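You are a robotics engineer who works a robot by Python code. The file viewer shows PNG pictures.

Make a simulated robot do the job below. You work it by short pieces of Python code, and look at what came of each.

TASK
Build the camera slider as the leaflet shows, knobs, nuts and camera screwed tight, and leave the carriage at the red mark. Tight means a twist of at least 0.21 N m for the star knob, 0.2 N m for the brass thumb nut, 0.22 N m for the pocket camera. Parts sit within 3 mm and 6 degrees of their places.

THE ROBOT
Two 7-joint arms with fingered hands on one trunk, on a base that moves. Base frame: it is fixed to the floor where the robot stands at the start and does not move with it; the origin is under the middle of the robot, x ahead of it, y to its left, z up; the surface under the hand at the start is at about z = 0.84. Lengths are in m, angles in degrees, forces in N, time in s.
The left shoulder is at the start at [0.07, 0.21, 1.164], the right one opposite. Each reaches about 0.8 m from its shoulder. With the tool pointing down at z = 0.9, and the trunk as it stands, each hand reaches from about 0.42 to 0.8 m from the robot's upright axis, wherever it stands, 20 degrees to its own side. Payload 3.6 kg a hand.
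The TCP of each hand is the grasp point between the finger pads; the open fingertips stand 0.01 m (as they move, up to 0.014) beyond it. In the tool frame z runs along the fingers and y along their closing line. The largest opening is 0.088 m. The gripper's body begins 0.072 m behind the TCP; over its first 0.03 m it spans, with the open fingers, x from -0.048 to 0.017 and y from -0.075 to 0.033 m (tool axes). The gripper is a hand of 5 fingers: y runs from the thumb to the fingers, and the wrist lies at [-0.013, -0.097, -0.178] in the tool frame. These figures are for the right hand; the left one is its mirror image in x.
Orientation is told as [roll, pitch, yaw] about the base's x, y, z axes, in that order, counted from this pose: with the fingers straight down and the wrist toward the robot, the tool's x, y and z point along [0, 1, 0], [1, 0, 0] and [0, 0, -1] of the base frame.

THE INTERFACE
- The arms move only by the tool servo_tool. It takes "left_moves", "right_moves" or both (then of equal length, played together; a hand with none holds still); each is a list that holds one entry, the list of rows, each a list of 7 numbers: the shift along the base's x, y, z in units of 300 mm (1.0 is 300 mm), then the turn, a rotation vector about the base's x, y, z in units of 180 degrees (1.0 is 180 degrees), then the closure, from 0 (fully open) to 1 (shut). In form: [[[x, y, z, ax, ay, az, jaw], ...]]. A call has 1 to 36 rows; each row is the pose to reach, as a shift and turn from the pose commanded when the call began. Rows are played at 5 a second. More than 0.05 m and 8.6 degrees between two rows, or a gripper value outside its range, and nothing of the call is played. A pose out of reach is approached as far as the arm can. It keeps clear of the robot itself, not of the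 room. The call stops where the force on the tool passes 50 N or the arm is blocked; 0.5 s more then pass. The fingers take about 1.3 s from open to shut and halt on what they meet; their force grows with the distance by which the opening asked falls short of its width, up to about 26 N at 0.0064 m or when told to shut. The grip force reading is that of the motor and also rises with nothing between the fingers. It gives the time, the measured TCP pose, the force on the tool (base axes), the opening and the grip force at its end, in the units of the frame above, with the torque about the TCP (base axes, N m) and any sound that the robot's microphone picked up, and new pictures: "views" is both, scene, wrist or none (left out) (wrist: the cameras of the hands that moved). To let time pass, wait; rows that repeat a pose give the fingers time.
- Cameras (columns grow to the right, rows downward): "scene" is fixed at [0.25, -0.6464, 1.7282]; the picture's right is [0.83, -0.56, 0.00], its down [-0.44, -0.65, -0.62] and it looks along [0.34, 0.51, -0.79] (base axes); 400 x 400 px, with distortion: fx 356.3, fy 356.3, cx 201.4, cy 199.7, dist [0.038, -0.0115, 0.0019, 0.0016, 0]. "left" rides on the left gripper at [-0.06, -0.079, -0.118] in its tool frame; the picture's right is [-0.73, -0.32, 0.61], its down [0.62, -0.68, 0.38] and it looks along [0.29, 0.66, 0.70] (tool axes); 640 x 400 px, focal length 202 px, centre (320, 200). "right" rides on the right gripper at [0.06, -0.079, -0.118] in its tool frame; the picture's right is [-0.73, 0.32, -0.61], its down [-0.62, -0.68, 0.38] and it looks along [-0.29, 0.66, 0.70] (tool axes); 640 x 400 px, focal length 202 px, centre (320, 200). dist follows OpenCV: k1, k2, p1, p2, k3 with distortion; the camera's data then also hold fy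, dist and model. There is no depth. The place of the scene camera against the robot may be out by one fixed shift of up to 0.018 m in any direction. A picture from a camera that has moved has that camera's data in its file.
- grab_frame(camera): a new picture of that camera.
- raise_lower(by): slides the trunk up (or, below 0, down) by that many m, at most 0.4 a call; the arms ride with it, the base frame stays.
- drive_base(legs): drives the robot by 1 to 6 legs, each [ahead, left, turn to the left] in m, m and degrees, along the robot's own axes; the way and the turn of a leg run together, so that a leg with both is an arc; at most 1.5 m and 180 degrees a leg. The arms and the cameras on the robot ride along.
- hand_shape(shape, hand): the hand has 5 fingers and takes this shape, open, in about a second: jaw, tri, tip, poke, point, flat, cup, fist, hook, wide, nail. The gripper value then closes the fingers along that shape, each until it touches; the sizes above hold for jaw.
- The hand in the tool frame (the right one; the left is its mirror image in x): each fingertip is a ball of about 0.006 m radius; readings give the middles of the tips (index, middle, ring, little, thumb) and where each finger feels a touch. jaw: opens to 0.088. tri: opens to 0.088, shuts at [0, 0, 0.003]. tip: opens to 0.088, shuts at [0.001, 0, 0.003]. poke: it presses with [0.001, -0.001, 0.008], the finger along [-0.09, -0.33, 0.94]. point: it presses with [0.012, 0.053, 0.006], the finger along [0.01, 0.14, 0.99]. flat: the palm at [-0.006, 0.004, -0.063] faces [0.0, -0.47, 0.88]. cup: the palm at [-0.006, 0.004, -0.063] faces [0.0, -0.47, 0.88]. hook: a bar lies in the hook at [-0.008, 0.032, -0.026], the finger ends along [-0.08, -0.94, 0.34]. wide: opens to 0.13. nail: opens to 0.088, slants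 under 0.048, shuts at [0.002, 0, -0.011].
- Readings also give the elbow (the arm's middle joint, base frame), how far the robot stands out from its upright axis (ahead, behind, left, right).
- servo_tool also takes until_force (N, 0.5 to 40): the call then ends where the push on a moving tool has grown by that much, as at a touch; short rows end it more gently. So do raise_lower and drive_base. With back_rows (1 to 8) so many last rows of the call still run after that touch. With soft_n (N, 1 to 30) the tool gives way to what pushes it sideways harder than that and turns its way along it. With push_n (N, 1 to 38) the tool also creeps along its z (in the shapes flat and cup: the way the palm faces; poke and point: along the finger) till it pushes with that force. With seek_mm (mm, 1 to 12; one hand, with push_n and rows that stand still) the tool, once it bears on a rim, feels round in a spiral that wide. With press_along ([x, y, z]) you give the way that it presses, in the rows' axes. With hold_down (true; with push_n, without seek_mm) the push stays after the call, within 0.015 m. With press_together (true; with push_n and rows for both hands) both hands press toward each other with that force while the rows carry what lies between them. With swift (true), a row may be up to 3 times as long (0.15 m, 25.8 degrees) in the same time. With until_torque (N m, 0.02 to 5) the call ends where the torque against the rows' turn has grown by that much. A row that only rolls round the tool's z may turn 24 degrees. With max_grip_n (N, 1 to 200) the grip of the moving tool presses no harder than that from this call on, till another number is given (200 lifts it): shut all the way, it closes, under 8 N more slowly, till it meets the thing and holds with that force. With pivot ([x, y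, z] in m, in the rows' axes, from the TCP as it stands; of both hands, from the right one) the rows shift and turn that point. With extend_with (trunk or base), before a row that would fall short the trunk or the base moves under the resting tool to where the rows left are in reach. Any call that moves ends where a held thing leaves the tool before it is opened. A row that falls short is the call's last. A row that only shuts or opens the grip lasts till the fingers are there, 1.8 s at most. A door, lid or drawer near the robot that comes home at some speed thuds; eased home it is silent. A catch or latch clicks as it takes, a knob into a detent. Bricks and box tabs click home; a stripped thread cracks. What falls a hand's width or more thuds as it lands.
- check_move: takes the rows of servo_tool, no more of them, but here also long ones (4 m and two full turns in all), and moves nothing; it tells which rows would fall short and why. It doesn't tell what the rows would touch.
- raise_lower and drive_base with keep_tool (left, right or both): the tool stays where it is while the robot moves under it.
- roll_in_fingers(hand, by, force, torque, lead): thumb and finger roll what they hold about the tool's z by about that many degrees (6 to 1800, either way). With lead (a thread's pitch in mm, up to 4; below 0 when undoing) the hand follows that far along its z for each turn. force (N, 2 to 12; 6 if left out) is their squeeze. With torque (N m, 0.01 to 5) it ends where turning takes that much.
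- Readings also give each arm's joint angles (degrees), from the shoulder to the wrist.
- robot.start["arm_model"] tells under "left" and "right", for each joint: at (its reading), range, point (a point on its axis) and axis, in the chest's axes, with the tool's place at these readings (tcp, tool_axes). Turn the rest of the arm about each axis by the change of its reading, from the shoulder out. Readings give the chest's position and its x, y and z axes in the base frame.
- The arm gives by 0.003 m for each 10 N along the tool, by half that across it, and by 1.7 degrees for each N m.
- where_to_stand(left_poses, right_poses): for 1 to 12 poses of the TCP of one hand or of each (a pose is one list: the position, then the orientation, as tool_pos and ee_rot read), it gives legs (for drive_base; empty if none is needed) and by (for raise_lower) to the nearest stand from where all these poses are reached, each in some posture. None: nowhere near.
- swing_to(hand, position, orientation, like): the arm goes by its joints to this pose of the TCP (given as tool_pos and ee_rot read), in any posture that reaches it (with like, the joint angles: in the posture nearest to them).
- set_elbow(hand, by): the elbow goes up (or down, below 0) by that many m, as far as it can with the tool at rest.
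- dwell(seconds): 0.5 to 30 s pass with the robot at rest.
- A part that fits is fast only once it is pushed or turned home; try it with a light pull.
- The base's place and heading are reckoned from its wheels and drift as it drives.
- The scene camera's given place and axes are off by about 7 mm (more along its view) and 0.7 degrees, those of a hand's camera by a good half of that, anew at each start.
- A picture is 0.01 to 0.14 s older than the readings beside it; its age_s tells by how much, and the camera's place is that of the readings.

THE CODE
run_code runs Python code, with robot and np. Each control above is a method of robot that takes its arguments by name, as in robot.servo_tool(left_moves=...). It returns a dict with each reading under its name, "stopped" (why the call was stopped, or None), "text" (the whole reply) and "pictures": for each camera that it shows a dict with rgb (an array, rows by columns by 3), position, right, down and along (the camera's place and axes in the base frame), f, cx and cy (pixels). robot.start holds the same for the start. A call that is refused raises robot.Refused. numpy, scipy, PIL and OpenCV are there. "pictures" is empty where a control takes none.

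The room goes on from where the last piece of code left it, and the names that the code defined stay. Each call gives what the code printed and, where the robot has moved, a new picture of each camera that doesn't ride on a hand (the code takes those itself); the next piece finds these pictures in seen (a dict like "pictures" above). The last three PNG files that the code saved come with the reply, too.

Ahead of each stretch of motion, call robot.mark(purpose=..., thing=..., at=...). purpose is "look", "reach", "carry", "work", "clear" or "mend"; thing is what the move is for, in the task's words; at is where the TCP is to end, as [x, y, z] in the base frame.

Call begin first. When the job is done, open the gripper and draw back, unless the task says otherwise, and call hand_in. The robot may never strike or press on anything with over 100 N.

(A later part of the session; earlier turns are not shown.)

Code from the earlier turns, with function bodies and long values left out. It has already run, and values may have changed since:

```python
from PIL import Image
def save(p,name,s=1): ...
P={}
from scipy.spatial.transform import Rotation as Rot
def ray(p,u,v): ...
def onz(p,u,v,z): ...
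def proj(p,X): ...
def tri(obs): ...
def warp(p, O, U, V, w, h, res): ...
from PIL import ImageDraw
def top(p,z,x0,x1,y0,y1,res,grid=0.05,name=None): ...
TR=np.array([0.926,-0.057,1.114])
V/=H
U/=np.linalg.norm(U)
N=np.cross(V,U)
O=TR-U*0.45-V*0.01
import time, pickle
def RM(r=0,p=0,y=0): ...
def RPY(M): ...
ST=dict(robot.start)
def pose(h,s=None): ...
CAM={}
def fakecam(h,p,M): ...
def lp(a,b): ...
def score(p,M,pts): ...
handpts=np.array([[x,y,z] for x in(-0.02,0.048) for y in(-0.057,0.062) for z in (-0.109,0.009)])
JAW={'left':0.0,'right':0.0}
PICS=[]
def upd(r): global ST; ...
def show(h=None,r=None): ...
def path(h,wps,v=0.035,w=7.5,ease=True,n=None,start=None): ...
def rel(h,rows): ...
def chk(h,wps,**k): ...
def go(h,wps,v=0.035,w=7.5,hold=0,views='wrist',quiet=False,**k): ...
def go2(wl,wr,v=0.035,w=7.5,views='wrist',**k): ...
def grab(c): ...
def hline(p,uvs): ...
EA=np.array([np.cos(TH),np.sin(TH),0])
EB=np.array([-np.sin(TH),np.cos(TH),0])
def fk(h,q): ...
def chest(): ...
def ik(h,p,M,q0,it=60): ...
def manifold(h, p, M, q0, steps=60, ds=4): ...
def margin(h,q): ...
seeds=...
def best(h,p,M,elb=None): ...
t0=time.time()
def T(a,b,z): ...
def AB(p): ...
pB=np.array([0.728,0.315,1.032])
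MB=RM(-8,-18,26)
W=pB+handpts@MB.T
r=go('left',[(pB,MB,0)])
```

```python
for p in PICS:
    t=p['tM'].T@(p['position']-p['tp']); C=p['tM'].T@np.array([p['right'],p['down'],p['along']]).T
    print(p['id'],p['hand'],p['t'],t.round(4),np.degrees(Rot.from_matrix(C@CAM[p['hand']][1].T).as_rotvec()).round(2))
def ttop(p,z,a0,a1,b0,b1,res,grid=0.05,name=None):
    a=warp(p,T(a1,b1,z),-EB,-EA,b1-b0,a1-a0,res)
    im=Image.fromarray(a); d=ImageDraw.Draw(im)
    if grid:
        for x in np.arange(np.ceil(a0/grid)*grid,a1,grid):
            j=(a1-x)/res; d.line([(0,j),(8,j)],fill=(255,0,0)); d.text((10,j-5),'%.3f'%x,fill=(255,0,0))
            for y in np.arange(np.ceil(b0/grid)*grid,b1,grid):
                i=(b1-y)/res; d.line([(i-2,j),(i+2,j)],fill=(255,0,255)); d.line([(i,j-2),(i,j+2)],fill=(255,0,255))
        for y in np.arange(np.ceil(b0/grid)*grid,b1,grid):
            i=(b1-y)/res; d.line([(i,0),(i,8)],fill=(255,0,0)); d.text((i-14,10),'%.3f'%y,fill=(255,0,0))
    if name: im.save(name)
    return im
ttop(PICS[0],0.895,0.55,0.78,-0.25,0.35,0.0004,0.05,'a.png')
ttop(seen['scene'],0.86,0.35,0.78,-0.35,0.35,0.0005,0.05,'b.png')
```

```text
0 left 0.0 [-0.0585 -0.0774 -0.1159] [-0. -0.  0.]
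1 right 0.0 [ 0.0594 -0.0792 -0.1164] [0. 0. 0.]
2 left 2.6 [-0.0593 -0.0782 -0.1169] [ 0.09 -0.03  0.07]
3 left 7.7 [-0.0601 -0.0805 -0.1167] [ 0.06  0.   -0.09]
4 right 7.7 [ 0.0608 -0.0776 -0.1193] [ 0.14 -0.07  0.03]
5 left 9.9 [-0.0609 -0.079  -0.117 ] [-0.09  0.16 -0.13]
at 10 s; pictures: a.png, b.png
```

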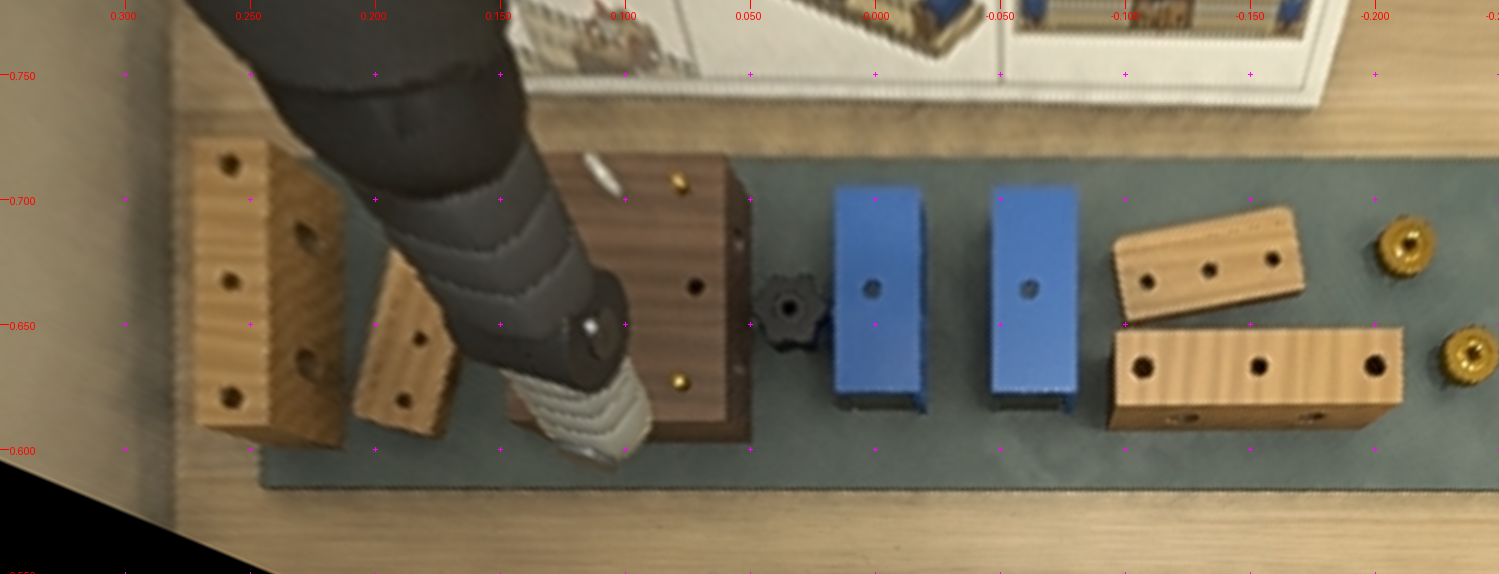

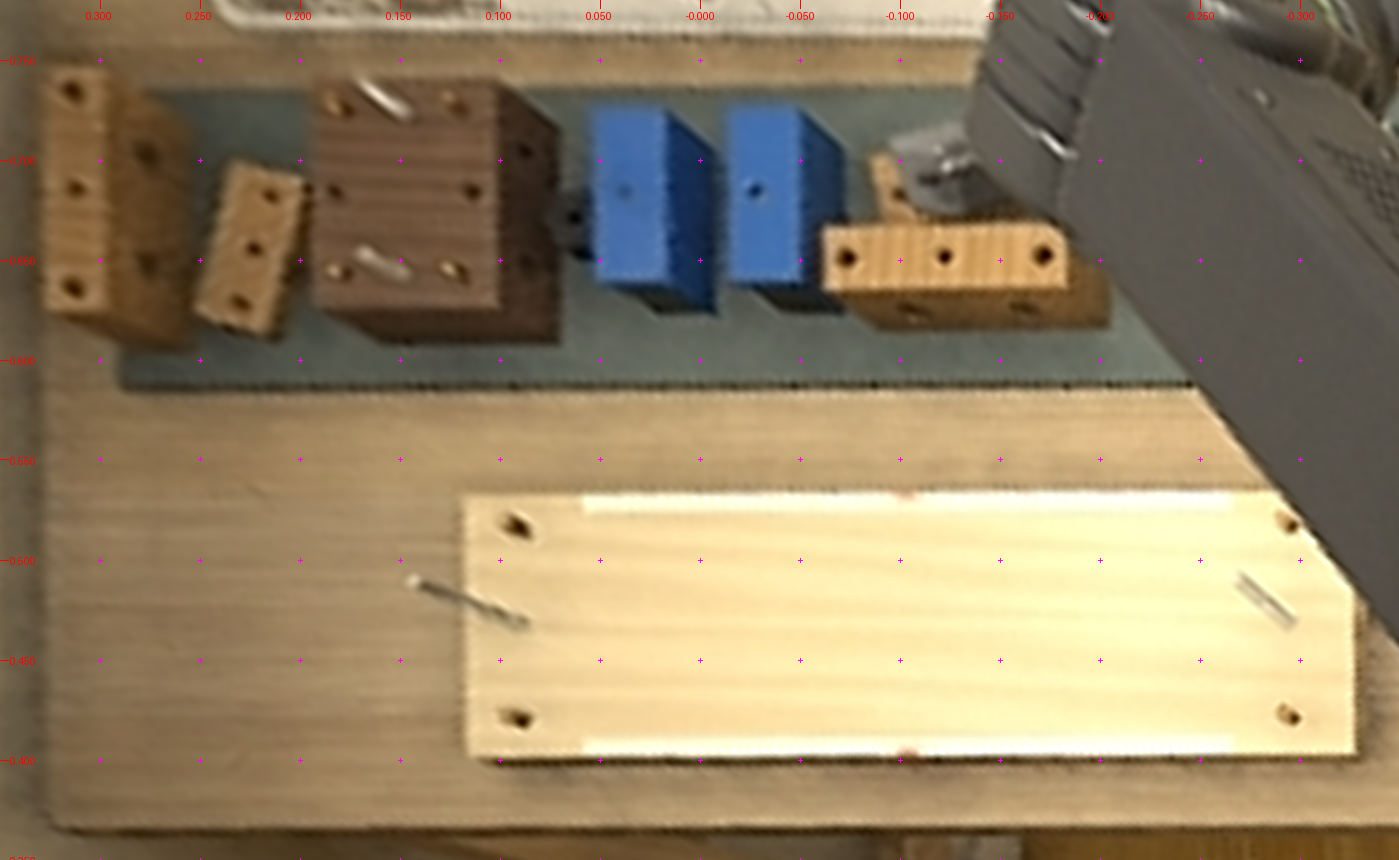

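```python
src = r'''
import numpy as np, cv2, time, pickle
from PIL import Image, ImageDraw
from scipy.spatial.transform import Rotation as Rot
from scipy.interpolate import PchipInterpolator
from scipy.ndimage import map_coordinates, gaussian_filter
# ---------- all in the table frame (a ahead, b left, z) ----------
WB=np.array([EA,EB,[0,0,1.]])   # base -> table
def B(p): return (WB.T@np.asarray(p,float)).round(4).tolist()
def rx(d): return Rot.from_euler('x',d,degrees=True).as_matrix()
def ry(d): return Rot.from_euler('y',d,degrees=True).as_matrix()
def rz(d): return Rot.from_euler('z',d,degrees=True).as_matrix()
def rv(v):
    v=np.asarray(v,float); an=np.sqrt(v@v)
    K=np.array([[0,-v[2],v[1]],[v[2],0,-v[0]],[-v[1],v[0],0]])
    if an<1e-9: return np.eye(3)+K
    return np.eye(3)+np.sin(an)/an*K+(1-np.cos(an))/an**2*K@K
def reading(h,s=None):
    s=s or ST
    return WB@np.array(s[h+'_tool_pos'],float),WB@RM(*s[h+'_ee_rot'])
def pose(h): return CMD[h][0].copy(),CMD[h][1].copy()
def sync(h): CMD[h]=reading(h)
NOM={'left':np.array([-0.06,-0.079,-0.118]),'right':np.array([0.06,-0.079,-0.118])}
def addpic(c,p):
    p=dict(p); p['hand']=c; p['id']=len(PICS); p['t']=ST['t']; p['stand']=STAND[0]
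    for k in('position','right','down','along'): p[k]=WB@np.array(p[k])
    p['rd']={h:reading(h) for h in('left','right')}; p['cmd']={h:pose(h) for h in('left','right')}
    p['tips']={h:np.array(ST[h+'_fingertips']) for h in('left','right')}; p['stop']=dict(STOP); p['objs']=list(LIVE)
    p['q']={h:ST[h+'_joint angles'] for h in('left','right')}; p['F']={h:ST[h+'_ft_force'] for h in('left','right')}
    PICS.append(p); P[c]=p; return p
def upd(r,pics=True):
    global ST
    ST=dict(ST); ST.update({k:v for k,v in r.items() if k!='pictures'})
    if pics: takepics(r)
    return r
def takepics(r):
    for c,p in r.get('pictures',{}).items():
        if c in('left','right'): addpic(c,p)
        else:
            p=dict(p)
            for k in('position','right','down','along'): p[k]=WB@np.array(p[k])
            P[c]=p
def grab(c):
    takepics(robot.grab_frame(camera=c)); return P[c]
def show(h=None):
    for g in ([h] if h else ['left','right']):
        p,M=reading(g); pc,Mc=pose(g)
        print(g,'t',ST['t'],'rd',p.round(4),RPY(M).round(1),'cmd',pc.round(4),RPY(Mc).round(1),'F',(WB@ST[g+'_ft_force']).round(1),'T',(WB@ST[g+'_ft_torque']).round(2),'w',ST[g+'_grip_width'],'ff',ST[g+'_finger_force'],'q',np.round(ST[g+'_joint angles']).astype(int).tolist(),'elb',(WB@ST[g+'_elbow']).round(2))
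    if ST.get('stopped'): print('STOPPED:',ST['stopped'])
    ex=extra()
    if ex: print('  >',ex)
def extra(r=None):
    out=[]
    for l in (r or ST)['text'].split('\n'):
        k=l.split(':')[0]
        if k=='t' or k.startswith(('trunk travel','robot x','stands out','chest ')) or 'joints allow' in k: continue
        if k.split('_',1)[-1] in('tool_pos','ee_rot','ft_force','ft_torque','grip_width','finger_force','shape','fingertips','joint angles','elbow'): continue
        out.append(l)
    return ' | '.join(out)
def rel(h,rows):
    p0,M0=pose(h)
    return [[[float(x) for x in np.r_[WB.T@(p-p0)/0.3,WB.T@Rot.from_matrix(M@M0.T).as_rotvec()/np.pi,j]] for p,M,j in rows]]
def chk(h,wps,**k):
    rows=path(h,wps,**k)
    if len(rows)>36: rows=rows[::-1][::2][::-1]
    return robot.check_move(**{h+'_moves':rel(h,rows)})['text']
def play(rows,views='none',quiet=False,**k):
    """rows: {hand: absolute rows}"""
    if 'press_along' in k: k['press_along']=(WB.T@np.array(k['press_along'],float)).tolist()
    r=robot.servo_tool(**{h+'_moves':rel(h,x) for h,x in rows.items()},views=views,**k)
    upd(r,False)
    for h,x in rows.items():
        JAW[h]=x[-1][2]; STOP[h]+=1
        CMD[h]=(np.array(x[-1][0]),x[-1][1])
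        p,M=reading(h)
        if r['stopped'] or 'push_n' in k or 'soft_n' in k or 'extend_with' in k or np.linalg.norm(p-CMD[h][0])>0.008: sync(h)
    takepics(r); LOG.append((ST['t'],{h:(pose(h),reading(h)) for h in rows},k,r['text']))
    if not quiet: show(list(rows)[0] if len(rows)==1 else None)
    return r
def go(h,wps,v=0.035,w=7.5,hold=0,ease=True,**k):
    rows=path(h,wps,v,w,ease); rows+=[rows[-1]]*hold
    while rows:
        part,rows=rows[:36],rows[36:]
        r=play({h:part},**k)
        if r['stopped']: break
    return r
def go2(wl,wr,v=0.035,w=7.5,**k):
    n=max(len(path('left',wl,v,w)),len(path('right',wr,v,w)))
    return play({'left':path('left',wl,v,w,n=n),'right':path('right',wr,v,w,n=n)},**k)
def grip(h,j,n=1,**k):
    p,M=pose(h); return play({h:[(p,M,j)]*n},**k)
def shape(h,s):
    r=upd(robot.hand_shape(shape=s,hand=h)); JAW[h]=0.0; return r
def mark(purpose,thing,at): robot.mark(purpose=purpose,thing=thing,at=B(at))
# ---------- model fit ----------
def toolpose(p,h,Vv):
    t,M=p['rd'][h]; t=t.copy()
    if h==p['hand']:
        A=np.array([p['right'],p['down'],p['along']]).T; Mc=A@CAMR[h].T
        u,_,w=np.linalg.svd(Mc*WCAM+M*(1-WCAM)); M=u@w
        t=WCAM*(p['position']-M@NOM[h])+(1-WCAM)*t
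        STOPPOSE[(h,p['stop'][h])]=(t,M)
    else: t,M=STOPPOSE.get((h,p['stop'][h]),(t,M))
    return t,M
def tool(p,h,Vv=None):
    Vv=Vv or VAR
    key=('_tp',h)
    if h==p['hand']:
        if key not in p: p[key]=toolpose(p,h,Vv)
        t,M=p[key]
    else: t,M=toolpose(p,h,Vv)
    k='%s%d.'%(h[0],p['stop'][h]); g=Vv.get
    t=t+np.array([g(k+'x',0),g(k+'y',0),g(k+'z',0)]); M=rv(np.radians([g(k+'rx',0),g(k+'ry',0),g(k+'rz',0)]))@M
    k='s%d.'%p['stand']
    if k+'x' in Vv:
        Rz=rv([0,0,np.radians(g(k+'rz',0))]); c=np.array([0.5,-0.15,0]); t=c+Rz@(t-c)+np.array([g(k+'x',0),g(k+'y',0),g(k+'z',0)]); M=Rz@M
    return t,M
def mount(h,Vv=None):
    g=(Vv or VAR).get; k='c'+h[0]+'.'
    return NOM[h]+np.array([g(k+'x',0),g(k+'y',0),g(k+'z',0)]), rv(np.radians([g(k+'rx',0),g(k+'ry',0),g(k+'rz',0)]))@CAMR[h]
def cam(p,Vv=None):
    if 'hand' not in p: return p
    Vv=Vv or VAR; h=p['hand']; t,M=tool(p,h,Vv); ct,cM=mount(h,Vv); A=M@cM
    return dict(position=t+M@ct,right=A[:,0],down=A[:,1],along=A[:,2],f=201.9+Vv.get('c'+h[0]+'.f',0),cx=319.5,cy=199.5,rgb=p['rgb'])
def objpose(n,p=None,Vv=None):
    Vv=Vv or VAR; o=OBJ[n]; g=Vv.get; k=n+'.'
    t=np.array([g(k+'x',0),g(k+'y',0),g(k+'z',0)]); M=rv(np.radians([g(k+'rx',0),g(k+'ry',0),0]))@rv([0,0,np.radians(g(k+'rz',0))])
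    if 'M0' in o: M=o['M0']@M
    par=o.get('on')
    if par in('left','right'): T0,M0=tool(p,par,Vv)
    elif par: T0,M0=objpose(par,p,Vv)
    else: return t,M
    return T0+M0@t,M0@M
def newobj(n,kind,xyz,rz=0,on=None,M0=None,live=True):
    OBJ[n]=dict(kind=kind,on=on)
    if M0 is not None: OBJ[n]['M0']=M0
    for k,v in zip(('x','y','z','rz','rx','ry'),list(xyz)+[rz,0,0]): VAR[n+'.'+k]=float(v)
    if live and n not in LIVE: LIVE.append(n)
def prism(poly,z0,z1,Mx=None,c=(0,0,0),edges=True): return ('prism',np.array(poly,float),z0,z1,np.eye(3) if Mx is None else Mx,np.array(c,float),edges)
def box(x0,x1,y0,y1,z0,z1,edges=True): return prism([(x0,y0),(x1,y0),(x1,y1),(x0,y1)],z0,z1,edges=edges)
def circ(c,n,r): return ('circ',np.array(c,float),np.array(n,float),r)
def cyl(c,n,r,h,parts='tsb'): return ('cyl',np.array(c,float),np.array(n,float),r,h,parts)
def line(a,b,n=(0,0,1)): return ('line',np.array(a,float),np.array(b,float),np.array(n,float))
def basis(n):
    u=np.array([1.,0,0]) if abs(n[0])<0.9 else np.array([0,1.,0]); u=u-n*(u@n); u/=np.linalg.norm(u)
    return u,np.array([n[1]*u[2]-n[2]*u[1],n[2]*u[0]-n[0]*u[2],n[0]*u[1]-n[1]*u[0]])
def curves(prims,eye):
    """list of (kind,data,visible) in the object's frame; the list's layout does not depend on eye"""
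    out=[]
    for pr in prims:
        if pr[0]=='prism':
            _,po,z0,z1,Mx,c,ed=pr
            if not ed: continue
            n=len(po); e=Mx.T@(eye-c); lo=np.c_[po,np.full(n,z0)]@Mx.T+c; hi=np.c_[po,np.full(n,z1)]@Mx.T+c
            d=np.roll(po,-1,0)-po; nr=np.c_[d[:,1],-d[:,0]]; vs=((e[:2]-po)*nr).sum(1)>0
            for i in range(n):
                j=(i+1)%n
                out.append(('l',(hi[i],hi[j]),vs[i] or e[2]>z1)); out.append(('l',(lo[i],lo[j]),(vs[i] or e[2]<z0) and ed!='top')); out.append(('l',(lo[i],hi[i]),(vs[i] or vs[i-1]) and ed!='top'))
        elif pr[0]=='line': out.append(('l',(pr[1],pr[2]),(eye-pr[1])@pr[3]>0))
        elif pr[0]=='circ':
            _,c,n,r=pr; u,v=basis(n); e=eye-c; out.append(('c',(c,u*r,v*r),e@n>0.15*np.linalg.norm(e)))
        elif pr[0]=='cyl':
            _,c,n,r,h,parts=pr; u,v=basis(n); e=eye-c; ph=np.arctan2(e@v,e@u); dl=np.arccos(min(1,r/max(1e-6,np.hypot(e@u,e@v))))
            out.append(('c',(c+n*h,u*r,v*r),'t' in parts)); out.append(('c',(c,u*r,v*r),'b' in parts))
            for s in(1,-1):
                w=r*(u*np.cos(ph+s*dl)+v*np.sin(ph+s*dl)); out.append(('l',(c+w,c+w+n*h),'s' in parts and dl>0))
    return out
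def cpts(cv,s):
    if cv[0]=='l': a,b=cv[1]; return a+s[:,None]*(b-a)
    c,u,v=cv[1]; return c+np.cos(2*np.pi*s)[:,None]*u+np.sin(2*np.pi*s)[:,None]*v
def hulls(prims):
    out=[]
    for pr in prims:
        if pr[0]=='prism': _,po,z0,z1,Mx,c,_=pr
        elif pr[0]=='cyl':
            _,c,n,r,z1,_=pr; z0=0; u,v=basis(n); Mx=np.c_[u,v,n]; an=np.arange(16)*np.pi/8; po=r*np.c_[np.cos(an),np.sin(an)]
        else: continue
        d=np.roll(po,-1,0)-po; nr=np.c_[d[:,1],-d[:,0]]; nr/=np.linalg.norm(nr,axis=1)[:,None]
        Nn=np.vstack([np.c_[nr,np.zeros(len(nr))],[0,0,1],[0,0,-1]]); dd=np.r_[(nr*po).sum(1),z1,-z0]
        Nn=Nn@Mx.T; out.append((Nn,dd+Nn@c-0.0001))
    return out
def handmask(p):
    if '_hm' in p: return p['_hm']
    m=np.zeros((400,640),np.uint8); h=p['hand']; ct,cM=mount(h)
    c=dict(position=ct,right=cM[:,0],down=cM[:,1],along=cM[:,2],f=201.9,cx=319.5,cy=199.5)
    fl=(lambda u:u) if h=='left' else (lambda u:np.c_[640-u[:,0],u[:,1]-7])
    cv2.fillPoly(m,[fl(np.array([[0,365],[160,400],[435,305],[500,305],[535,340],[535,420],[560,480],[500,570],[450,560],[425,640],[310,725],[305,820],[0,820]])/2).astype(np.int32)],1)
    uv=proj(c,p['tips'][h]); bs=fl(np.array([[255,172],[255,180],[250,190],[245,195],[262,235.]]))
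    for i in range(5):
        cv2.line(m,tuple(bs[i].astype(int).tolist()),tuple(np.round(uv[i]).astype(int).tolist()),1,27 if i==4 else 17)
        mid=(bs[i]+uv[i])/2; cv2.line(m,tuple(bs[i].astype(int).tolist()),tuple(mid.astype(int).tolist()),1,52 if i==4 else 30)
    for po in p.get('masks',[]): cv2.fillPoly(m,[np.array(po,np.int32)],1)
    p['_hm']=m; return m
def samples(p,names,step=2.0,usemask=True):
    c=cam(p); out=[]; H=[]
    for n in set(p['objs'])|set(names):
        t,M=objpose(n,p)
        for Nn,dd in hulls(KIND[OBJ[n]['kind']](VAR)): Nw=Nn@M.T; H.append((Nw,dd+Nw@t))
    hm=handmask(p); eye=c['position']
    for n in names:
        t,M=objpose(n,p); cs=curves(KIND[OBJ[n]['kind']](VAR),M.T@(eye-t))
        for i,cv in enumerate(cs):
            if not cv[2]: continue
            s=np.linspace(0,1,201); uv=proj(c,cpts(cv,s)@M.T+t); ins=(uv[:,0]>0)&(uv[:,0]<640)&(uv[:,1]>0)&(uv[:,1]<400)
            dl=np.linalg.norm(np.diff(uv,axis=0),axis=1)*(ins[1:]&ins[:-1]); Lc=np.r_[0,np.cumsum(dl)]
            if Lc[-1]<4: continue
            st=min(max(step,Lc[-1]/60),Lc[-1]/12) if cv[0]=='c' else max(step,Lc[-1]/60)
            s=np.interp(np.arange(st/2 if cv[0]=='c' else 2,Lc[-1]-(0 if cv[0]=='c' else 2),st),Lc+np.arange(201)*1e-9,s)
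            if len(s)==0: continue
            X=cpts(cv,s)@M.T+t; uv=proj(c,X); tg=proj(c,cpts(cv,s+1e-4)@M.T+t)-uv; tg/=np.linalg.norm(tg,axis=1)[:,None]+1e-12
            ok=(uv[:,0]>3)&(uv[:,0]<636)&(uv[:,1]>3)&(uv[:,1]<396)
            ui=np.clip(np.round(uv).astype(int),0,[639,399])
            if usemask: ok&=hm[ui[:,1],ui[:,0]]==0
            D=eye-X
            for Nw,dd in H:
                a=X@Nw.T-dd; b=D@Nw.T
                with np.errstate(all='ignore'): tt=-a/b
                t0=np.where(b<0,tt,0).max(1).clip(0); t1=np.where(b>0,tt,1).min(1).clip(None,1); ok&=~(t1>t0+1e-4)
            if ok.any(): out.append(dict(n=n,i=i,s=s[ok],uv=uv[ok],nr=np.c_[-tg[ok,1],tg[ok,0]],k=cv[0]))
    return out
def match(p,sm,rad,thr=5):
    if '_im' not in p: p['_im']=gaussian_filter(p['rgb'].astype(np.float32),(0.5,0.5,0))
    im=p['_im']; out=[]; d=np.arange(-rad-0.75,rad+0.76,0.25)
    for e in sm:
        tg=np.c_[e['nr'][:,1],-e['nr'][:,0]]; pr=0
        offs=(-1,0,1) if e['k']=='l' else (-0.4,0.4)
        for o in offs:
            Q=e['uv'][:,None]+o*tg[:,None]+d[None,:,None]*e['nr'][:,None]
            pr=pr+np.stack([map_coordinates(im[...,ch],[Q[...,1],Q[...,0]],order=1,mode='nearest') for ch in range(3)],-1)/len(offs)
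        g=np.linalg.norm(pr[:,4:]-pr[:,:-4],axis=-1); dd=d[2:-2]
        pk=np.zeros_like(g); pk[:,1:-1]=g[:,1:-1]*((g[:,1:-1]>=g[:,2:])&(g[:,1:-1]>=g[:,:-2]))
        k=(pk*np.exp(-0.5*(dd/(0.7*rad))**2)).argmax(1); ii=np.arange(len(k)); gm=pk[ii,k]; k=k.clip(1,len(dd)-2)
        a,b,c=g[ii,k-1],g[ii,k],g[ii,k+1]; off=dd[k]+0.25*np.clip(0.5*(a-c)/np.minimum(a-2*b+c,-1e-6),-1,1)
        ok=gm>thr
        if ok.any(): out.append(dict(n=e['n'],i=e['i'],s=e['s'][ok],nr=e['nr'][ok],m=e['uv'][ok]+off[ok,None]*e['nr'][ok],w=np.sqrt(np.minimum(gm[ok]/30,1)*min(1,20/ok.sum()))))
    return out
def resid(p,ms,Vv):
    c=cam(p,Vv); cache={}; Xs=[]
    for e in ms:
        n=e['n']
        if n not in cache:
            t,M=objpose(n,p,Vv); cache[n]=(t,M,curves(KIND[OBJ[n]['kind']](Vv),M.T@(c['position']-t)))
        t,M,cs=cache[n]; Xs.append(cpts(cs[e['i']],e['s'])@M.T+t)
    return ((proj(c,np.vstack(Xs))-np.vstack([e['m'] for e in ms]))*np.vstack([e['nr'] for e in ms])).sum(1)
class Spy(dict):
    def __init__(s,d): super().__init__(d); s.seen=set()
    def get(s,k,d=None): s.seen.add(k); return super().get(k,d)
    def __getitem__(s,k): s.seen.add(k); return super().__getitem__(k)
def isang(k): return k.endswith(('.rx','.ry','.rz','.f'))
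def six(n,ks='x y z rx ry rz'): return [n+'.'+k for k in ks.split()]
def fit(pics,free,names=None,rads=(4,3,2,1.5,1.5),freepose=True,prior=None,verbose=True,sig=0.6):
    pics=[PICS[p] if isinstance(p,int) else p for p in pics]; pri={}
    for k in free: VAR.setdefault(k,0.0); pri[k]=(VAR[k],10 if isang(k) else 0.01)
    if freepose:
        for p in pics:
            for h in {p['hand']}|{OBJ[n].get('on') for n in p['objs'] if (names is None or n in names)}&{'left','right'}:
                for k in six('%s%d'%(h[0],p['stop'][h])): VAR.setdefault(k,0.0); pri[k]=(0,SIGR if isang(k) else SIGP)
    pri.update(prior or {}); ks=list(pri); idx={k:i for i,k in enumerate(ks)}
    for k in ks: VAR.setdefault(k,0.0)
    mu=np.array([pri[k][0] for k in ks]); sg=np.array([pri[k][1] for k in ks])
    for rad in rads:
        blocks=[]
        for p in pics:
            ms=match(p,samples(p,[n for n in p['objs'] if names is None or n in names]),rad)
            for n in sorted({e['n'] for e in ms}):
                m1=[e for e in ms if e['n']==n]; sp=Spy(VAR); r0=resid(p,m1,sp); J=np.zeros((len(r0),len(ks)))
                for k in sp.seen&set(ks):
                    e=0.01 if isang(k) else 1e-5; v0=VAR[k]; VAR[k]=v0+e; J[:,idx[k]]=(resid(p,m1,VAR)-r0)/e; VAR[k]=v0
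                blocks.append((p['id'],n,r0,J,np.concatenate([e['w'] for e in m1])))
        if not blocks: print('nothing matched'); return
        r0=np.concatenate([b[2] for b in blocks]); J=np.vstack([b[3] for b in blocks])*sg; w=np.concatenate([b[4] for b in blocks])/sig
        x0=(np.array([VAR[k] for k in ks])-mu)/sg; dx=np.zeros(len(ks))
        for it in range(6):
            r=r0+J@dx; ww=w**2/(1+(r/(max(0.45,rad*0.3)))**2)**(1 if rad>2 else 2)
            Hs=J.T@(J*ww[:,None])+np.eye(len(ks)); dx=-np.linalg.solve(Hs,J.T@(ww*r0)+x0)
        for k,d in zip(ks,dx*sg): VAR[k]+=d
    sd=np.sqrt(np.diag(np.linalg.inv(Hs)))*sg
    if verbose:
        print(' '.join('%d/%s:%d,%.2f'%(b[0],b[1],len(b[2]),np.median(np.abs(b[2]+(b[3]*sg)@dx))) for b in blocks))
        grp={}
        for k in ks:
            if verbose==2 or k in free or k in (prior or {}): grp.setdefault(k.split('.')[0],[]).append('%s %.2f(%.2f)'%((k.split('.')[1],)+((VAR[k],sd[idx[k]]) if isang(k) else (VAR[k]*1000,sd[idx[k]]*1000))))
        for g,l in grp.items(): print(' ',g,' '.join(l))
    return dict(zip(ks,sd))
def view(p,name=None,names=None,crop=None,s=None,draw=True,pts=None,gain=1,size=1100):
    p=PICS[p] if isinstance(p,int) else p
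    sm=samples(p,names or p['objs'],step=1.5) if draw or (names and crop is None) else []
    if crop is None:
        if names and sm:
            uv=np.vstack([e['uv'] for e in sm]); crop=(*np.maximum(uv.min(0)-15,0).astype(int),*np.minimum(uv.max(0)+15,[640,400]).astype(int))
        else: crop=(0,0,p['rgb'].shape[1],p['rgb'].shape[0])
    x0,y0,x1,y1=[int(v) for v in crop]; s=s or min(10,size/(x1-x0),size*0.75/(y1-y0))
    a=p['rgb'][y0:y1,x0:x1]
    if gain!=1: a=(255*(a/255.)**(1/gain)).astype(np.uint8)
    im=Image.fromarray(a).resize((int((x1-x0)*s),int((y1-y0)*s)),Image.BICUBIC); d=ImageDraw.Draw(im)
    f=lambda uv:((uv[0]-x0+0.5)*s,(uv[1]-y0+0.5)*s)
    if draw:
        for e in sm:
            for uv in e['uv']: u,v=f(uv); d.ellipse([u-1,v-1,u+1,v+1],fill=(0,255,0))
    if pts is not None:
        for uv in proj(cam(p),np.array(pts)): u,v=f(uv); d.line([u-5,v,u+5,v],fill=(255,0,255)); d.line([u,v-5,u,v+5],fill=(255,0,255))
    st=10 if s>5 else 20 if s>2.5 else 50
    for u in range(-(-x0//st)*st,x1,st): X=f((u,0))[0]; d.line([X,0,X,6],fill=(255,0,0)); d.text((X-8,7),str(u),fill=(255,0,0))
    for v in range(-(-y0//st)*st,y1,st): Y=f((0,v))[1]; d.line([0,Y,6,Y],fill=(255,0,0)); d.text((8,Y-5),str(v),fill=(255,0,0))
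    if name: im.save(name)
    return im
def around(p,X,r=40):
    p=PICS[p] if isinstance(p,int) else p
    u,v=proj(cam(p),X); u=np.clip(u,r,640-r); v=np.clip(v,r,400-r); return (int(u-r),int(v-r),int(u+r),int(v+r))
def side(ims,name):
    W=sum(i.width for i in ims)+4*len(ims); o=Image.new('RGB',(W,max(i.height for i in ims)),'white'); x=0
    for i in ims: o.paste(i,(x,0)); x+=i.width+4
    o.save(name)
def ttop(p,z,a0,a1,b0,b1,res,grid=0.05,name=None):
    p=PICS[p] if isinstance(p,int) else p
    im=Image.fromarray(warp(cam(p),[a1,b1,z],[0,-1,0],[-1,0,0],b1-b0,a1-a0,res)); d=ImageDraw.Draw(im)
    if grid:
        for x in np.arange(np.ceil(a0/grid)*grid,a1,grid):
            j=(a1-x)/res; d.line([(0,j),(8,j)],fill=(255,0,0)); d.text((10,j-5),'%.3f'%x,fill=(255,0,0))
            for y in np.arange(np.ceil(b0/grid)*grid,b1,grid):
                i=(b1-y)/res; d.line([(i-2,j),(i+2,j)],fill=(255,0,255)); d.line([(i,j-2),(i,j+2)],fill=(255,0,255))
        for y in np.arange(np.ceil(b0/grid)*grid,b1,grid):
            i=(b1-y)/res; d.line([(i,0),(i,8)],fill=(255,0,0)); d.text((i-14,10),'%.3f'%y,fill=(255,0,0))
    if name: im.save(name)
    return im
'''
open('lib.py','w').write(src)
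OLD=PICS; 
CAMR={}
for h in('left','right'):
    Cs=[p['tM'].T@np.array([p['right'],p['down'],p['along']]).T for p in OLD if p['hand']==h]
    u,_,w=np.linalg.svd(sum(Cs)); CAMR[h]=u@w
CMD={};STOP={'left':10,'right':10};STAND=[1];LIVE=[];VAR={'_':0};OBJ={};KIND={};STOPPOSE={};LOG=[];WCAM=0.5;SIGP=0.001;SIGR=0.15
exec(src)
sync('left');sync('right')
PICS=[]
for p in OLD:
    q={k:v for k,v in p.items() if k not in('tp','tM')}; q=addpic(p['hand'],q); q['t']=p['t']
    q['rd'][p['hand']]=(WB@p['tp'],WB@p['tM']); q['stand']=0 if p['t']<5 else 1
    q['stop']={'left':p['id'],'right':p['id']}
PICS[5]['stop']['left']=10; PICS[4]['stop']['right']=10
show()
print(tri([(cam(PICS[0]),983/2,338/2),(cam(PICS[1]),423/2,328/2),(cam(PICS[4]),240/2,252/2)]))
print(tri([(cam(PICS[0]),885/2,428/2),(cam(PICS[1]),311/2,261/2),(cam(PICS[4]),99/2,151/2)]))
print(tri([(cam(PICS[0]),899/2,463/2),(cam(PICS[1]),284/2,290/2)]))
print('stud top',tri([(cam(PICS[1]),451/2,554/2),(cam(PICS[4]),120/2,522/2)]))
print('stud foot',tri([(cam(PICS[1]),432/2,562/2),(cam(PICS[4]),150/2,538/2)]))
print('corner',tri([(cam(PICS[1]),499/2,504/2),(cam(PICS[4]),297/2,480/2)]),tri([(cam(PICS[1]),425/2,668/2),(cam(PICS[4]),68/2,685/2)]))
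print('blkL',tri([(cam(PICS[0]),557/2,617/2),(cam(PICS[5]),706/2,756/2),(cam(PICS[3]),465/2,769/2)]))
```

```text
left t 9.9 rd [0.7656 0.2089 1.0327] [ -7.9 -17.9  17.6] cmd [0.7656 0.2089 1.0327] [ -7.9 -17.9  17.6] F [ 0.  -0.4  0.3] T [ 0.01 -0.01  0.02] w 0.0877 ff 0.1 q [101, 46, -110, 53, 79, -32, 39] elb [0.32 0.2  1.19]
right t 9.9 rd [ 0.535  -0.4529  1.1182] [0.1 0.1 0.2] cmd [ 0.535  -0.4529  1.1182] [0.1 0.1 0.2] F [-0.6 -0.  -0.6] T [0.04 0.02 0.02] w 0.0878 ff 0.1 q [-22, 135, 29, 114, -82, 48, -125] elb [ 0.2  -0.63  1.36]
(array([ 0.62923117, -0.19944466,  0.89582746]), [0.0022, 0.0013, 0.0012])
(array([ 0.62816413, -0.10739958,  0.89610743]), [0.0018, 0.0011, 0.0011])
(array([ 0.61489982, -0.09748411,  0.85743054]), [0.001, 0.001])
stud top (array([ 0.46241205, -0.30464471,  0.92712896]), [0.0, 0.0])
stud foot (array([ 0.46294048, -0.30525226,  0.87162592]), [0.0001, 0.0001])
corner (array([ 0.52669466, -0.33505276,  0.86678598]), [0.0002, 0.0002]) (array([ 0.39935973, -0.33453593,  0.87386251]), [0.0004, 0.0004])
blkL (array([0.71021055, 0.25996658, 0.89380261]), [0.0025, 0.0026, 0.001])
at 10 s; pictures: none, as the robot has not moved
```

```python
def chest(): return WB@np.array(ST['chest position']),WB@np.array(ST['chest axes']).T
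def tochest(p,M,dz=0):
    c,Cm=chest(); return Cm.T@(np.array(p)-c-[0,0,dz]),Cm.T@M
def options(h,p,M,dz=0,ds=14,q0=None):
    c,Cm=chest(); pc,Mc=tochest(p,M,dz)
    for s in ([q0] if q0 is not None else seeds['left'][:5]):
        ms=manifold(h,pc,Mc,s,ds=ds,steps=14)
        if ms: break
    for q in ms:
        e=c+[0,0,dz]+Cm@fk(h,q)[2][3]
        if abs(fk(h,q)[2][3][1])>0.18: print('    ',q.round().astype(int),e.round(2),'m',round(margin(h,q)))
for nm,p,M in [('blkR',(0.63,-0.153,0.885),RM()),('place',(0.463,-0.305,0.9),RM(0,0,90)),('rod',(0.62,-0.5,0.87),RM()),('rod2',(0.44,-0.5,0.9),RM()),('cap',(0.463,-0.305,0.92),RM(0,0,-90))]:
    print(nm); options('right',p,M,ds=20)
```

```text
blkR
     [  93    2 -114   71   61  -59   85] [ 0.4  -0.41  1.17] m 22
     [  85    4 -102   71   52  -66   80] [ 0.4  -0.42  1.13] m 15
     [ 77   5 -89  71  43 -73  74] [ 0.39 -0.42  1.09] m 8
     [ 69   4 -77  71  33 -78  67] [ 0.38 -0.42  1.06] m 3
place
     [ 118   35 -144  110  152  -24  -72] [ 0.34 -0.58  1.26] m 3
     [ 114   39 -137  110  139  -27  -61] [ 0.33 -0.6   1.24] m 10
     [ 107   43 -128  110  127  -32  -52] [ 0.33 -0.61  1.22] m 19
     [  99   47 -117  110  117  -38  -45] [ 0.32 -0.63  1.18] m 30
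     [  89   49 -105  110  109  -45  -41] [ 0.32 -0.64  1.15] m 34
     [ 79  50 -91 110 102 -52 -38] [ 0.31 -0.64  1.12] m 29
     [ 68  49 -77 110  96 -60 -37] [ 0.3  -0.64  1.08] m 21
     [ 57  47 -64 110  91 -67 -36] [ 0.29 -0.63  1.05] m 14
     [ 47  42 -51 110  85 -76 -37] [ 0.28 -0.61  1.01] m 5
rod
     [ 110   46 -141   93   60  -30   71] [ 0.31 -0.63  1.21] m 6
     [ 101   51 -127   93   59  -37   64] [ 0.3  -0.65  1.18] m 20
     [  91   55 -113   93   57  -43   58] [ 0.29 -0.66  1.15] m 34
     [ 81  56 -98  93  54 -48  53] [ 0.28 -0.66  1.13] m 33
     [ 70  57 -83  93  52 -53  48] [ 0.28 -0.66  1.1 ] m 28
     [ 59  55 -68  93  49 -58  43] [ 0.27 -0.66  1.07] m 23
     [ 50  52 -53  93  45 -63  37] [ 0.26 -0.65  1.04] m 18
     [ 41  46 -39  93  40 -69  31] [ 0.26 -0.63  1.01] m 12
     [ 35  39 -26  93  34 -75  23] [ 0.26 -0.6   0.97] m 6
     [ 31  30 -14  93  27 -80  14] [ 0.26 -0.57  0.94] m 1
rod2
     [ 115   82 -135  136   41  -56   71] [ 0.16 -0.72  1.17] m 8
     [ 101   83 -121  136   41  -57   69] [ 0.16 -0.72  1.16] m 8
     [  88   84 -107  136   41  -58   68] [ 0.15 -0.72  1.15] m 8
     [ 74  84 -92 136  41 -60  66] [ 0.15 -0.72  1.14] m 8
     [ 60  84 -78 136  41 -61  65] [ 0.15 -0.72  1.14] m 8
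     [ 46  83 -63 136  42 -62  64] [ 0.15 -0.72  1.13] m 8
     [ 33  82 -49 136  42 -63  62] [ 0.14 -0.72  1.12] m 8
     [ 20  80 -35 136  42 -65  59] [ 0.14 -0.72  1.1 ] m 8
     [  8  75 -21 136  42 -69  55] [ 0.13 -0.72  1.08] m 8
     [  1  67 -10 136  41 -75  47] [ 0.12 -0.7   1.03] m 6
cap
     [ 120    2 -136  102  111  -81  169] [ 0.37 -0.41  1.29] m 0
at 10 s; pictures: none, as the robot has not moved
```

```python
pS=np.array([0.56,-0.27,1.07]); pc,Mc=tochest(pS,RM())
q1,ok=ik('right',pc,Mc,[95,25,-115,95,60,-55,75]); print(q1.round(),ok)
c,Cm=chest(); q0=np.array(ST['right_joint angles'])
for s in np.linspace(0,1,11):
    p,M,pts,_=fk('right',q0+(q1-q0)*s); print(round(s,1),(c+Cm@p).round(2),(c+Cm@pts[3]).round(2),(c+Cm@pts[5]).round(2))
```

```text
[ 116.   30. -105.  106.   74.  -73.   80.] True
0.0 [ 0.53 -0.45  1.12] [ 0.2  -0.63  1.36] [ 0.44 -0.47  1.3 ]
0.1 [ 0.54 -0.47  1.17] [ 0.15 -0.67  1.33] [ 0.41 -0.55  1.31]
0.2 [ 0.55 -0.51  1.23] [ 0.11 -0.7   1.29] [ 0.39 -0.62  1.29]
0.3 [ 0.56 -0.56  1.27] [ 0.1  -0.72  1.23] [ 0.38 -0.65  1.26]
0.4 [ 0.59 -0.61  1.27] [ 0.11 -0.73  1.18] [ 0.39 -0.66  1.22]
0.5 [ 0.62 -0.62  1.23] [ 0.15 -0.72  1.14] [ 0.42 -0.63  1.19]
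0.6 [ 0.66 -0.56  1.18] [ 0.2  -0.71  1.12] [ 0.46 -0.57  1.18]
0.7 [ 0.67 -0.46  1.14] [ 0.26 -0.68  1.13] [ 0.48 -0.5   1.19]
0.8 [ 0.65 -0.36  1.11] [ 0.31 -0.64  1.16] [ 0.49 -0.42  1.21]
0.9 [ 0.61 -0.29  1.09] [ 0.34 -0.6   1.21] [ 0.48 -0.34  1.23]
1.0 [ 0.56 -0.27  1.07] [ 0.35 -0.55  1.28] [ 0.46 -0.28  1.25]
at 10 s; pictures: none, as the robot has not moved
```

```python
def swing(h,p,M,like=None):
    k=dict(like=like) if like is not None else {}
    r=upd(robot.swing_to(hand=h,position=B(p),orientation=RPY(WB.T@M).tolist(),**k)); STOP[h]+=1; sync(h); show(h); return r
mark('reach','end block',(0.61,-0.17,0.99))
try:
    swing('right',(0.61,-0.17,0.99),RM(),like=[88,10,-105,80,58,-62,82])
except robot.Refused as e: print('refused',e)
```

```text
right t 14.7 rd [ 0.6107 -0.1691  0.9891] [0.2 0.  0. ] cmd [ 0.6107 -0.1691  0.9891] [0.2 0.  0. ] F [0.5 0.1 0.1] T [0. 0. 0.] w 0.0879 ff 0.0 q [98, 11, -100, 85, 62, -74, 81] elb [ 0.4  -0.45  1.2 ]
at 15 s; pictures: scene
```

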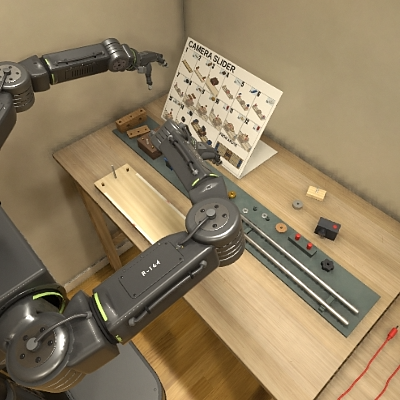

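```python
ML=RM(15,0,0)
mark('reach','end block',(0.663,0.25,0.95))
print(chk('left',[((0.663,0.245,0.955),ML,0)]))
go('left',[((0.663,0.245,0.955),ML,0)])
shape('left','wide'); print(ST['left_fingertips'],ST['left_grip_width'],ST['stands out'])
view(grab('left'),'a.png',draw=False,s=2); view(grab('right'),'b.png',draw=False,s=2)
```

```text
every row is in reach
left fingertips at the last pose, as now bent (base frame): [[0.67, 0.337, 0.95], [0.669, 0.351, 0.953], [0.667, 0.364, 0.959], [0.664, 0.372, 0.978], [0.571, 0.328, 0.952]]
left t 16.4 rd [0.662  0.2448 0.9529] [14.6 -0.1  0.1] cmd [0.663 0.245 0.955] [15.  0.  0.] F [-0.  -0.1  0.4] T [0.01 0.02 0.  ] w 0.0877 ff 0.0 q [105, 56, -121, 72, 76, -43, 22] elb [0.28 0.24 1.2 ]
[[-0.0055, 0.0664, -0.0073], [0.0093, 0.0693, -0.0092], [0.0225, 0.068, -0.0108], [0.0378, 0.0615, -0.0273], [0.0008, -0.0696, -0.0115]] 0.1189 [0.724, 0.267, 0.524, 0.303]
at 17 s; pictures: scene, a.png, b.png
```

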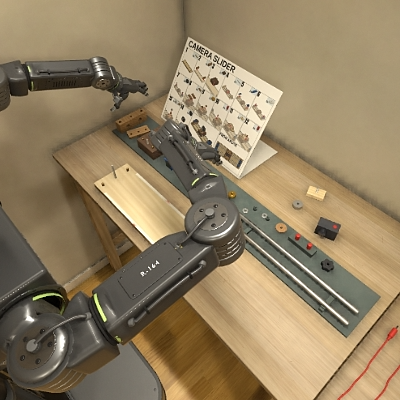

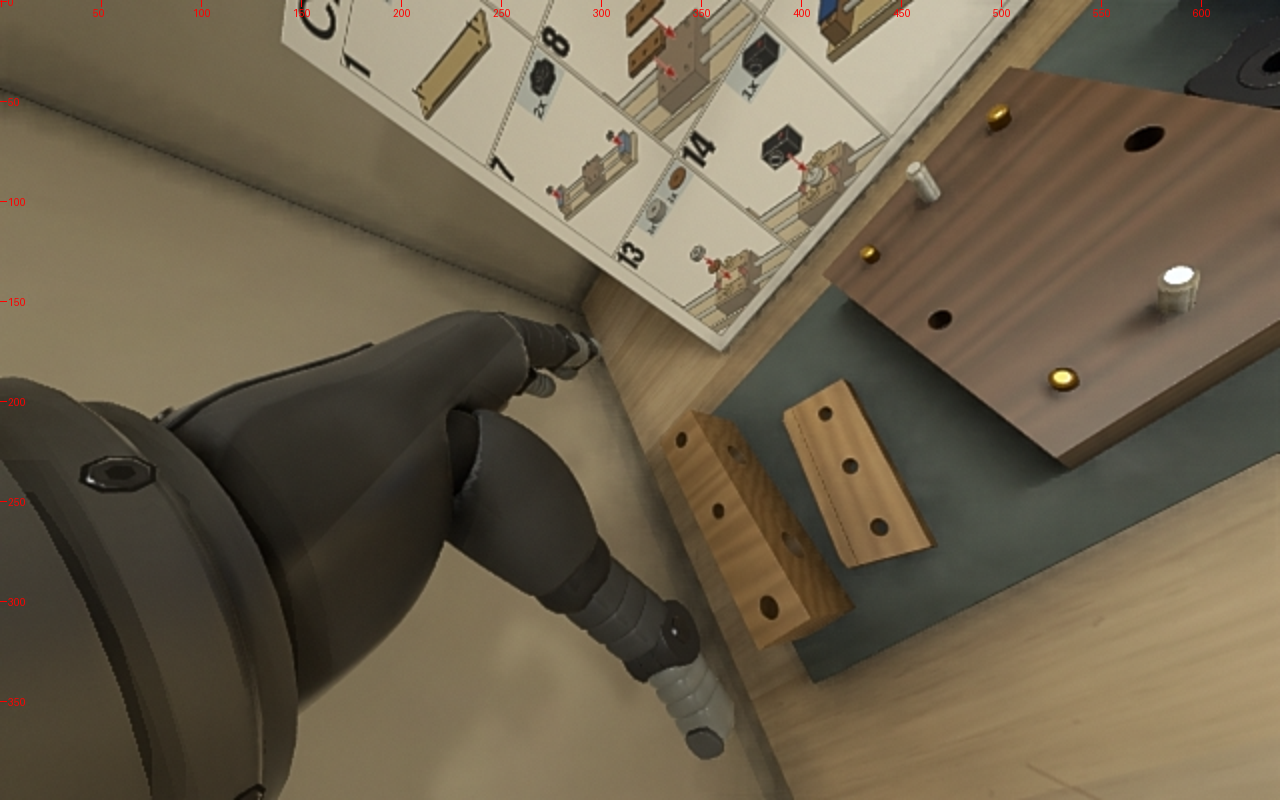

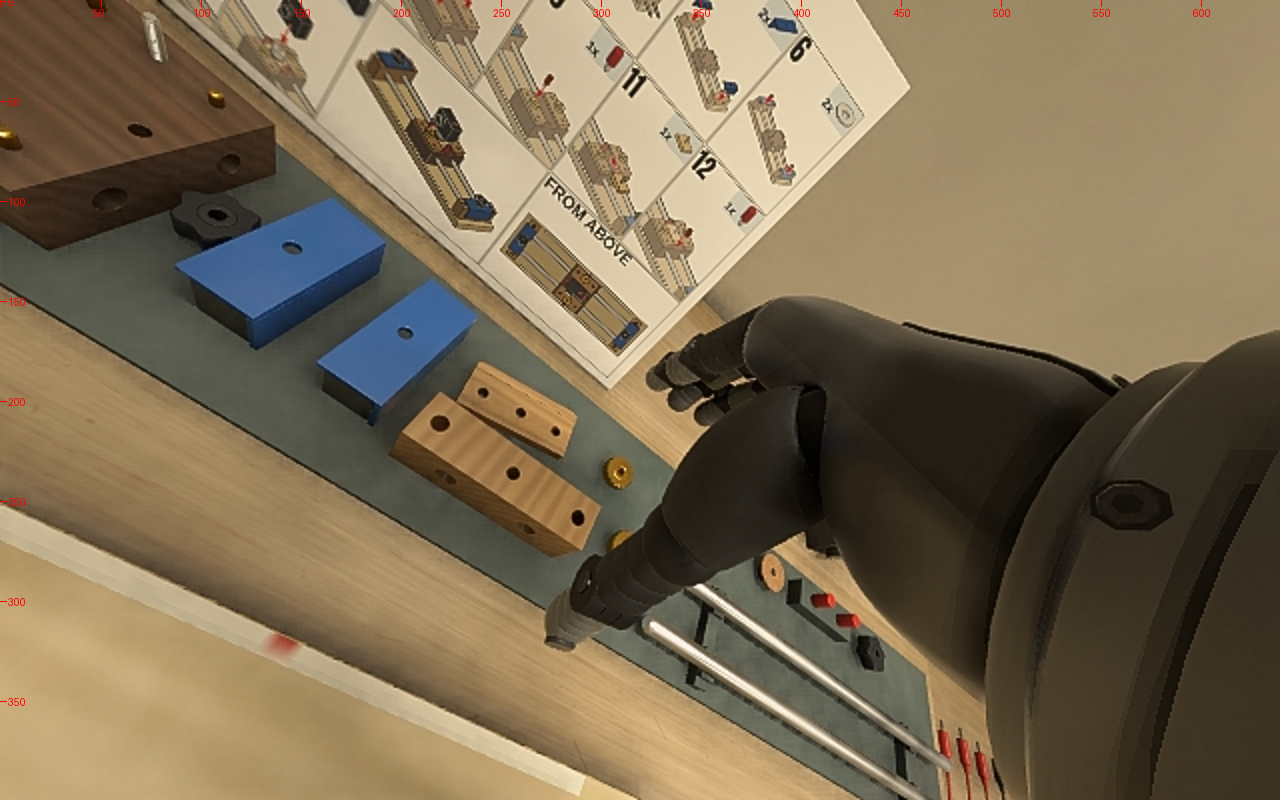

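```python
VAR.update({'blk.L':0.114,'blk.W':0.030,'blk.H':0.040,'blk.d':0.046,'blk.rd':0.0043,'blk.rs':0.0035,'blk.g':0.025,'blk.h':0.022,'blk.rr':0.0058,
 'car.L':0.108,'car.W':0.086,'car.H':0.040,'car.s':0.04,'car.sh':0.018,'car.sr':0.003,'car.p':0.025,'car.ph':0.005,'car.pr':0.0025,'car.o':0.031,'car.or':0.0033,'car.h':0.022,'car.rr':0.0058,
 'cap.L':0.082,'cap.y0':-0.019,'cap.y1':0.015,'cap.r':0.0035,'cap.t':0.003,'cap.H':0.03,
 'brd.L':0.44,'brd.W':0.13,'brd.H':0.016,'brd.s':0.192,'brd.sh':0.056,'brd.sr':0.003,'brd.dh':0.010,'brd.dr':0.004,'brd.tw':0.009,'brd.tl':0.16,
 'lf.W':0.42,'lf.H':0.297,'mat.W':0.15,'mat.L':1.0})
Z=(0,0,1)
def k_blk(V):
    L,W,H=V['blk.L']/2,V['blk.W']/2,V['blk.H']; o=[box(-L,L,-W,W,0,H),circ((0,0,H),Z,V['blk.rs'])]
    for s in(1,-1):
        o.append(circ((s*V['blk.d'],0,H),Z,V['blk.rd']))
        for u in(1,-1): o.append(circ((s*V['blk.g'],u*W,V['blk.h']),(0,u,0),V['blk.rr']))
    return o
def k_car(V):
    L,W,H=V['car.L']/2,V['car.W']/2,V['car.H']; o=[box(-L,L,-W,W,0,H)]
    for s in(1,-1):
        o.append(cyl((s*V['car.s'],0,H),Z,V['car.sr'],V['car.sh'])); o.append(circ((0,s*V['car.o'],H),Z,V['car.or']))
        for u in(1,-1):
            o.append(circ((s*V['blk.g'],u*W,V['car.h']),(0,u,0),V['car.rr'])); o.append(cyl((s*V['car.s'],u*V['car.p'],H),Z,V['car.pr'],V['car.ph'],'sb'))
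    return o
def k_cap(V): # origin: hole, top face; flange at -y
    L=V['cap.L']/2; y0=V['cap.y0']; t=V['cap.t']
    return [box(-L,L,y0,V['cap.y1'],-t,0,'top'),circ((0,0,0),Z,V['cap.r']),box(-L,L,y0,y0+t,-V['cap.H'],0,False),line((-L,y0,-V['cap.H']),(L,y0,-V['cap.H']),(0,-1,0)),line((-L,y0,-V['cap.H']),(-L,y0,0),(0,-1,0)),line((L,y0,-V['cap.H']),(L,y0,0),(0,-1,0))]
def k_brd(V): # origin: top face centre
    L,W=V['brd.L']/2,V['brd.W']/2; o=[box(-W,W,-L,L,-V['brd.H'],0,'top')]
    for s in(1,-1):
        o.append(cyl((0,s*V['brd.s'],0),Z,V['brd.sr'],V['brd.sh']))
        for u in(1,-1): o.append(cyl((u*V['blk.d'],s*V['brd.s'],0),Z,V['brd.dr'],V['brd.dh'],'sb'))
    return o
def k_lf(V):
    W,H=V['lf.W']/2,V['lf.H']; return [line((0,-W,0),(0,-W,H),(-1,0,0)),line((0,W,0),(0,W,H),(-1,0,0)),line((0,-W,H),(0,W,H),(-1,0,0))]
def k_mat(V):
    W,L=V['mat.W']/2,V['mat.L']/2; return [line((W,-L,0),(W,L,0)),line((-W,-L,0),(-W,L,0)),line((-W,L,0),(W,L,0)),line((-W,-L,0),(W,-L,0))]
KIND.update(blk=k_blk,car=k_car,cap=k_cap,brd=k_brd,lf=k_lf,mat=k_mat)
newobj('bL','blk',(0.664,0.259,0.856)); newobj('bR','blk',(0.629,-0.153,0.856),90)
newobj('ca','car',(0.662,0.103,0.856)); newobj('cL','cap',(0.662,0.001,0.892)); newobj('cR','cap',(0.662,-0.062,0.892))
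newobj('bd','brd',(0.463,-0.113,0.870))
for p in PICS: p['objs']=list(LIVE)
view(6,'a.png',s=2); view(7,'b.png',s=2); view(0,'c.png',s=2)
```

```text
at 17 s; pictures: a.png, b.png, c.png
```

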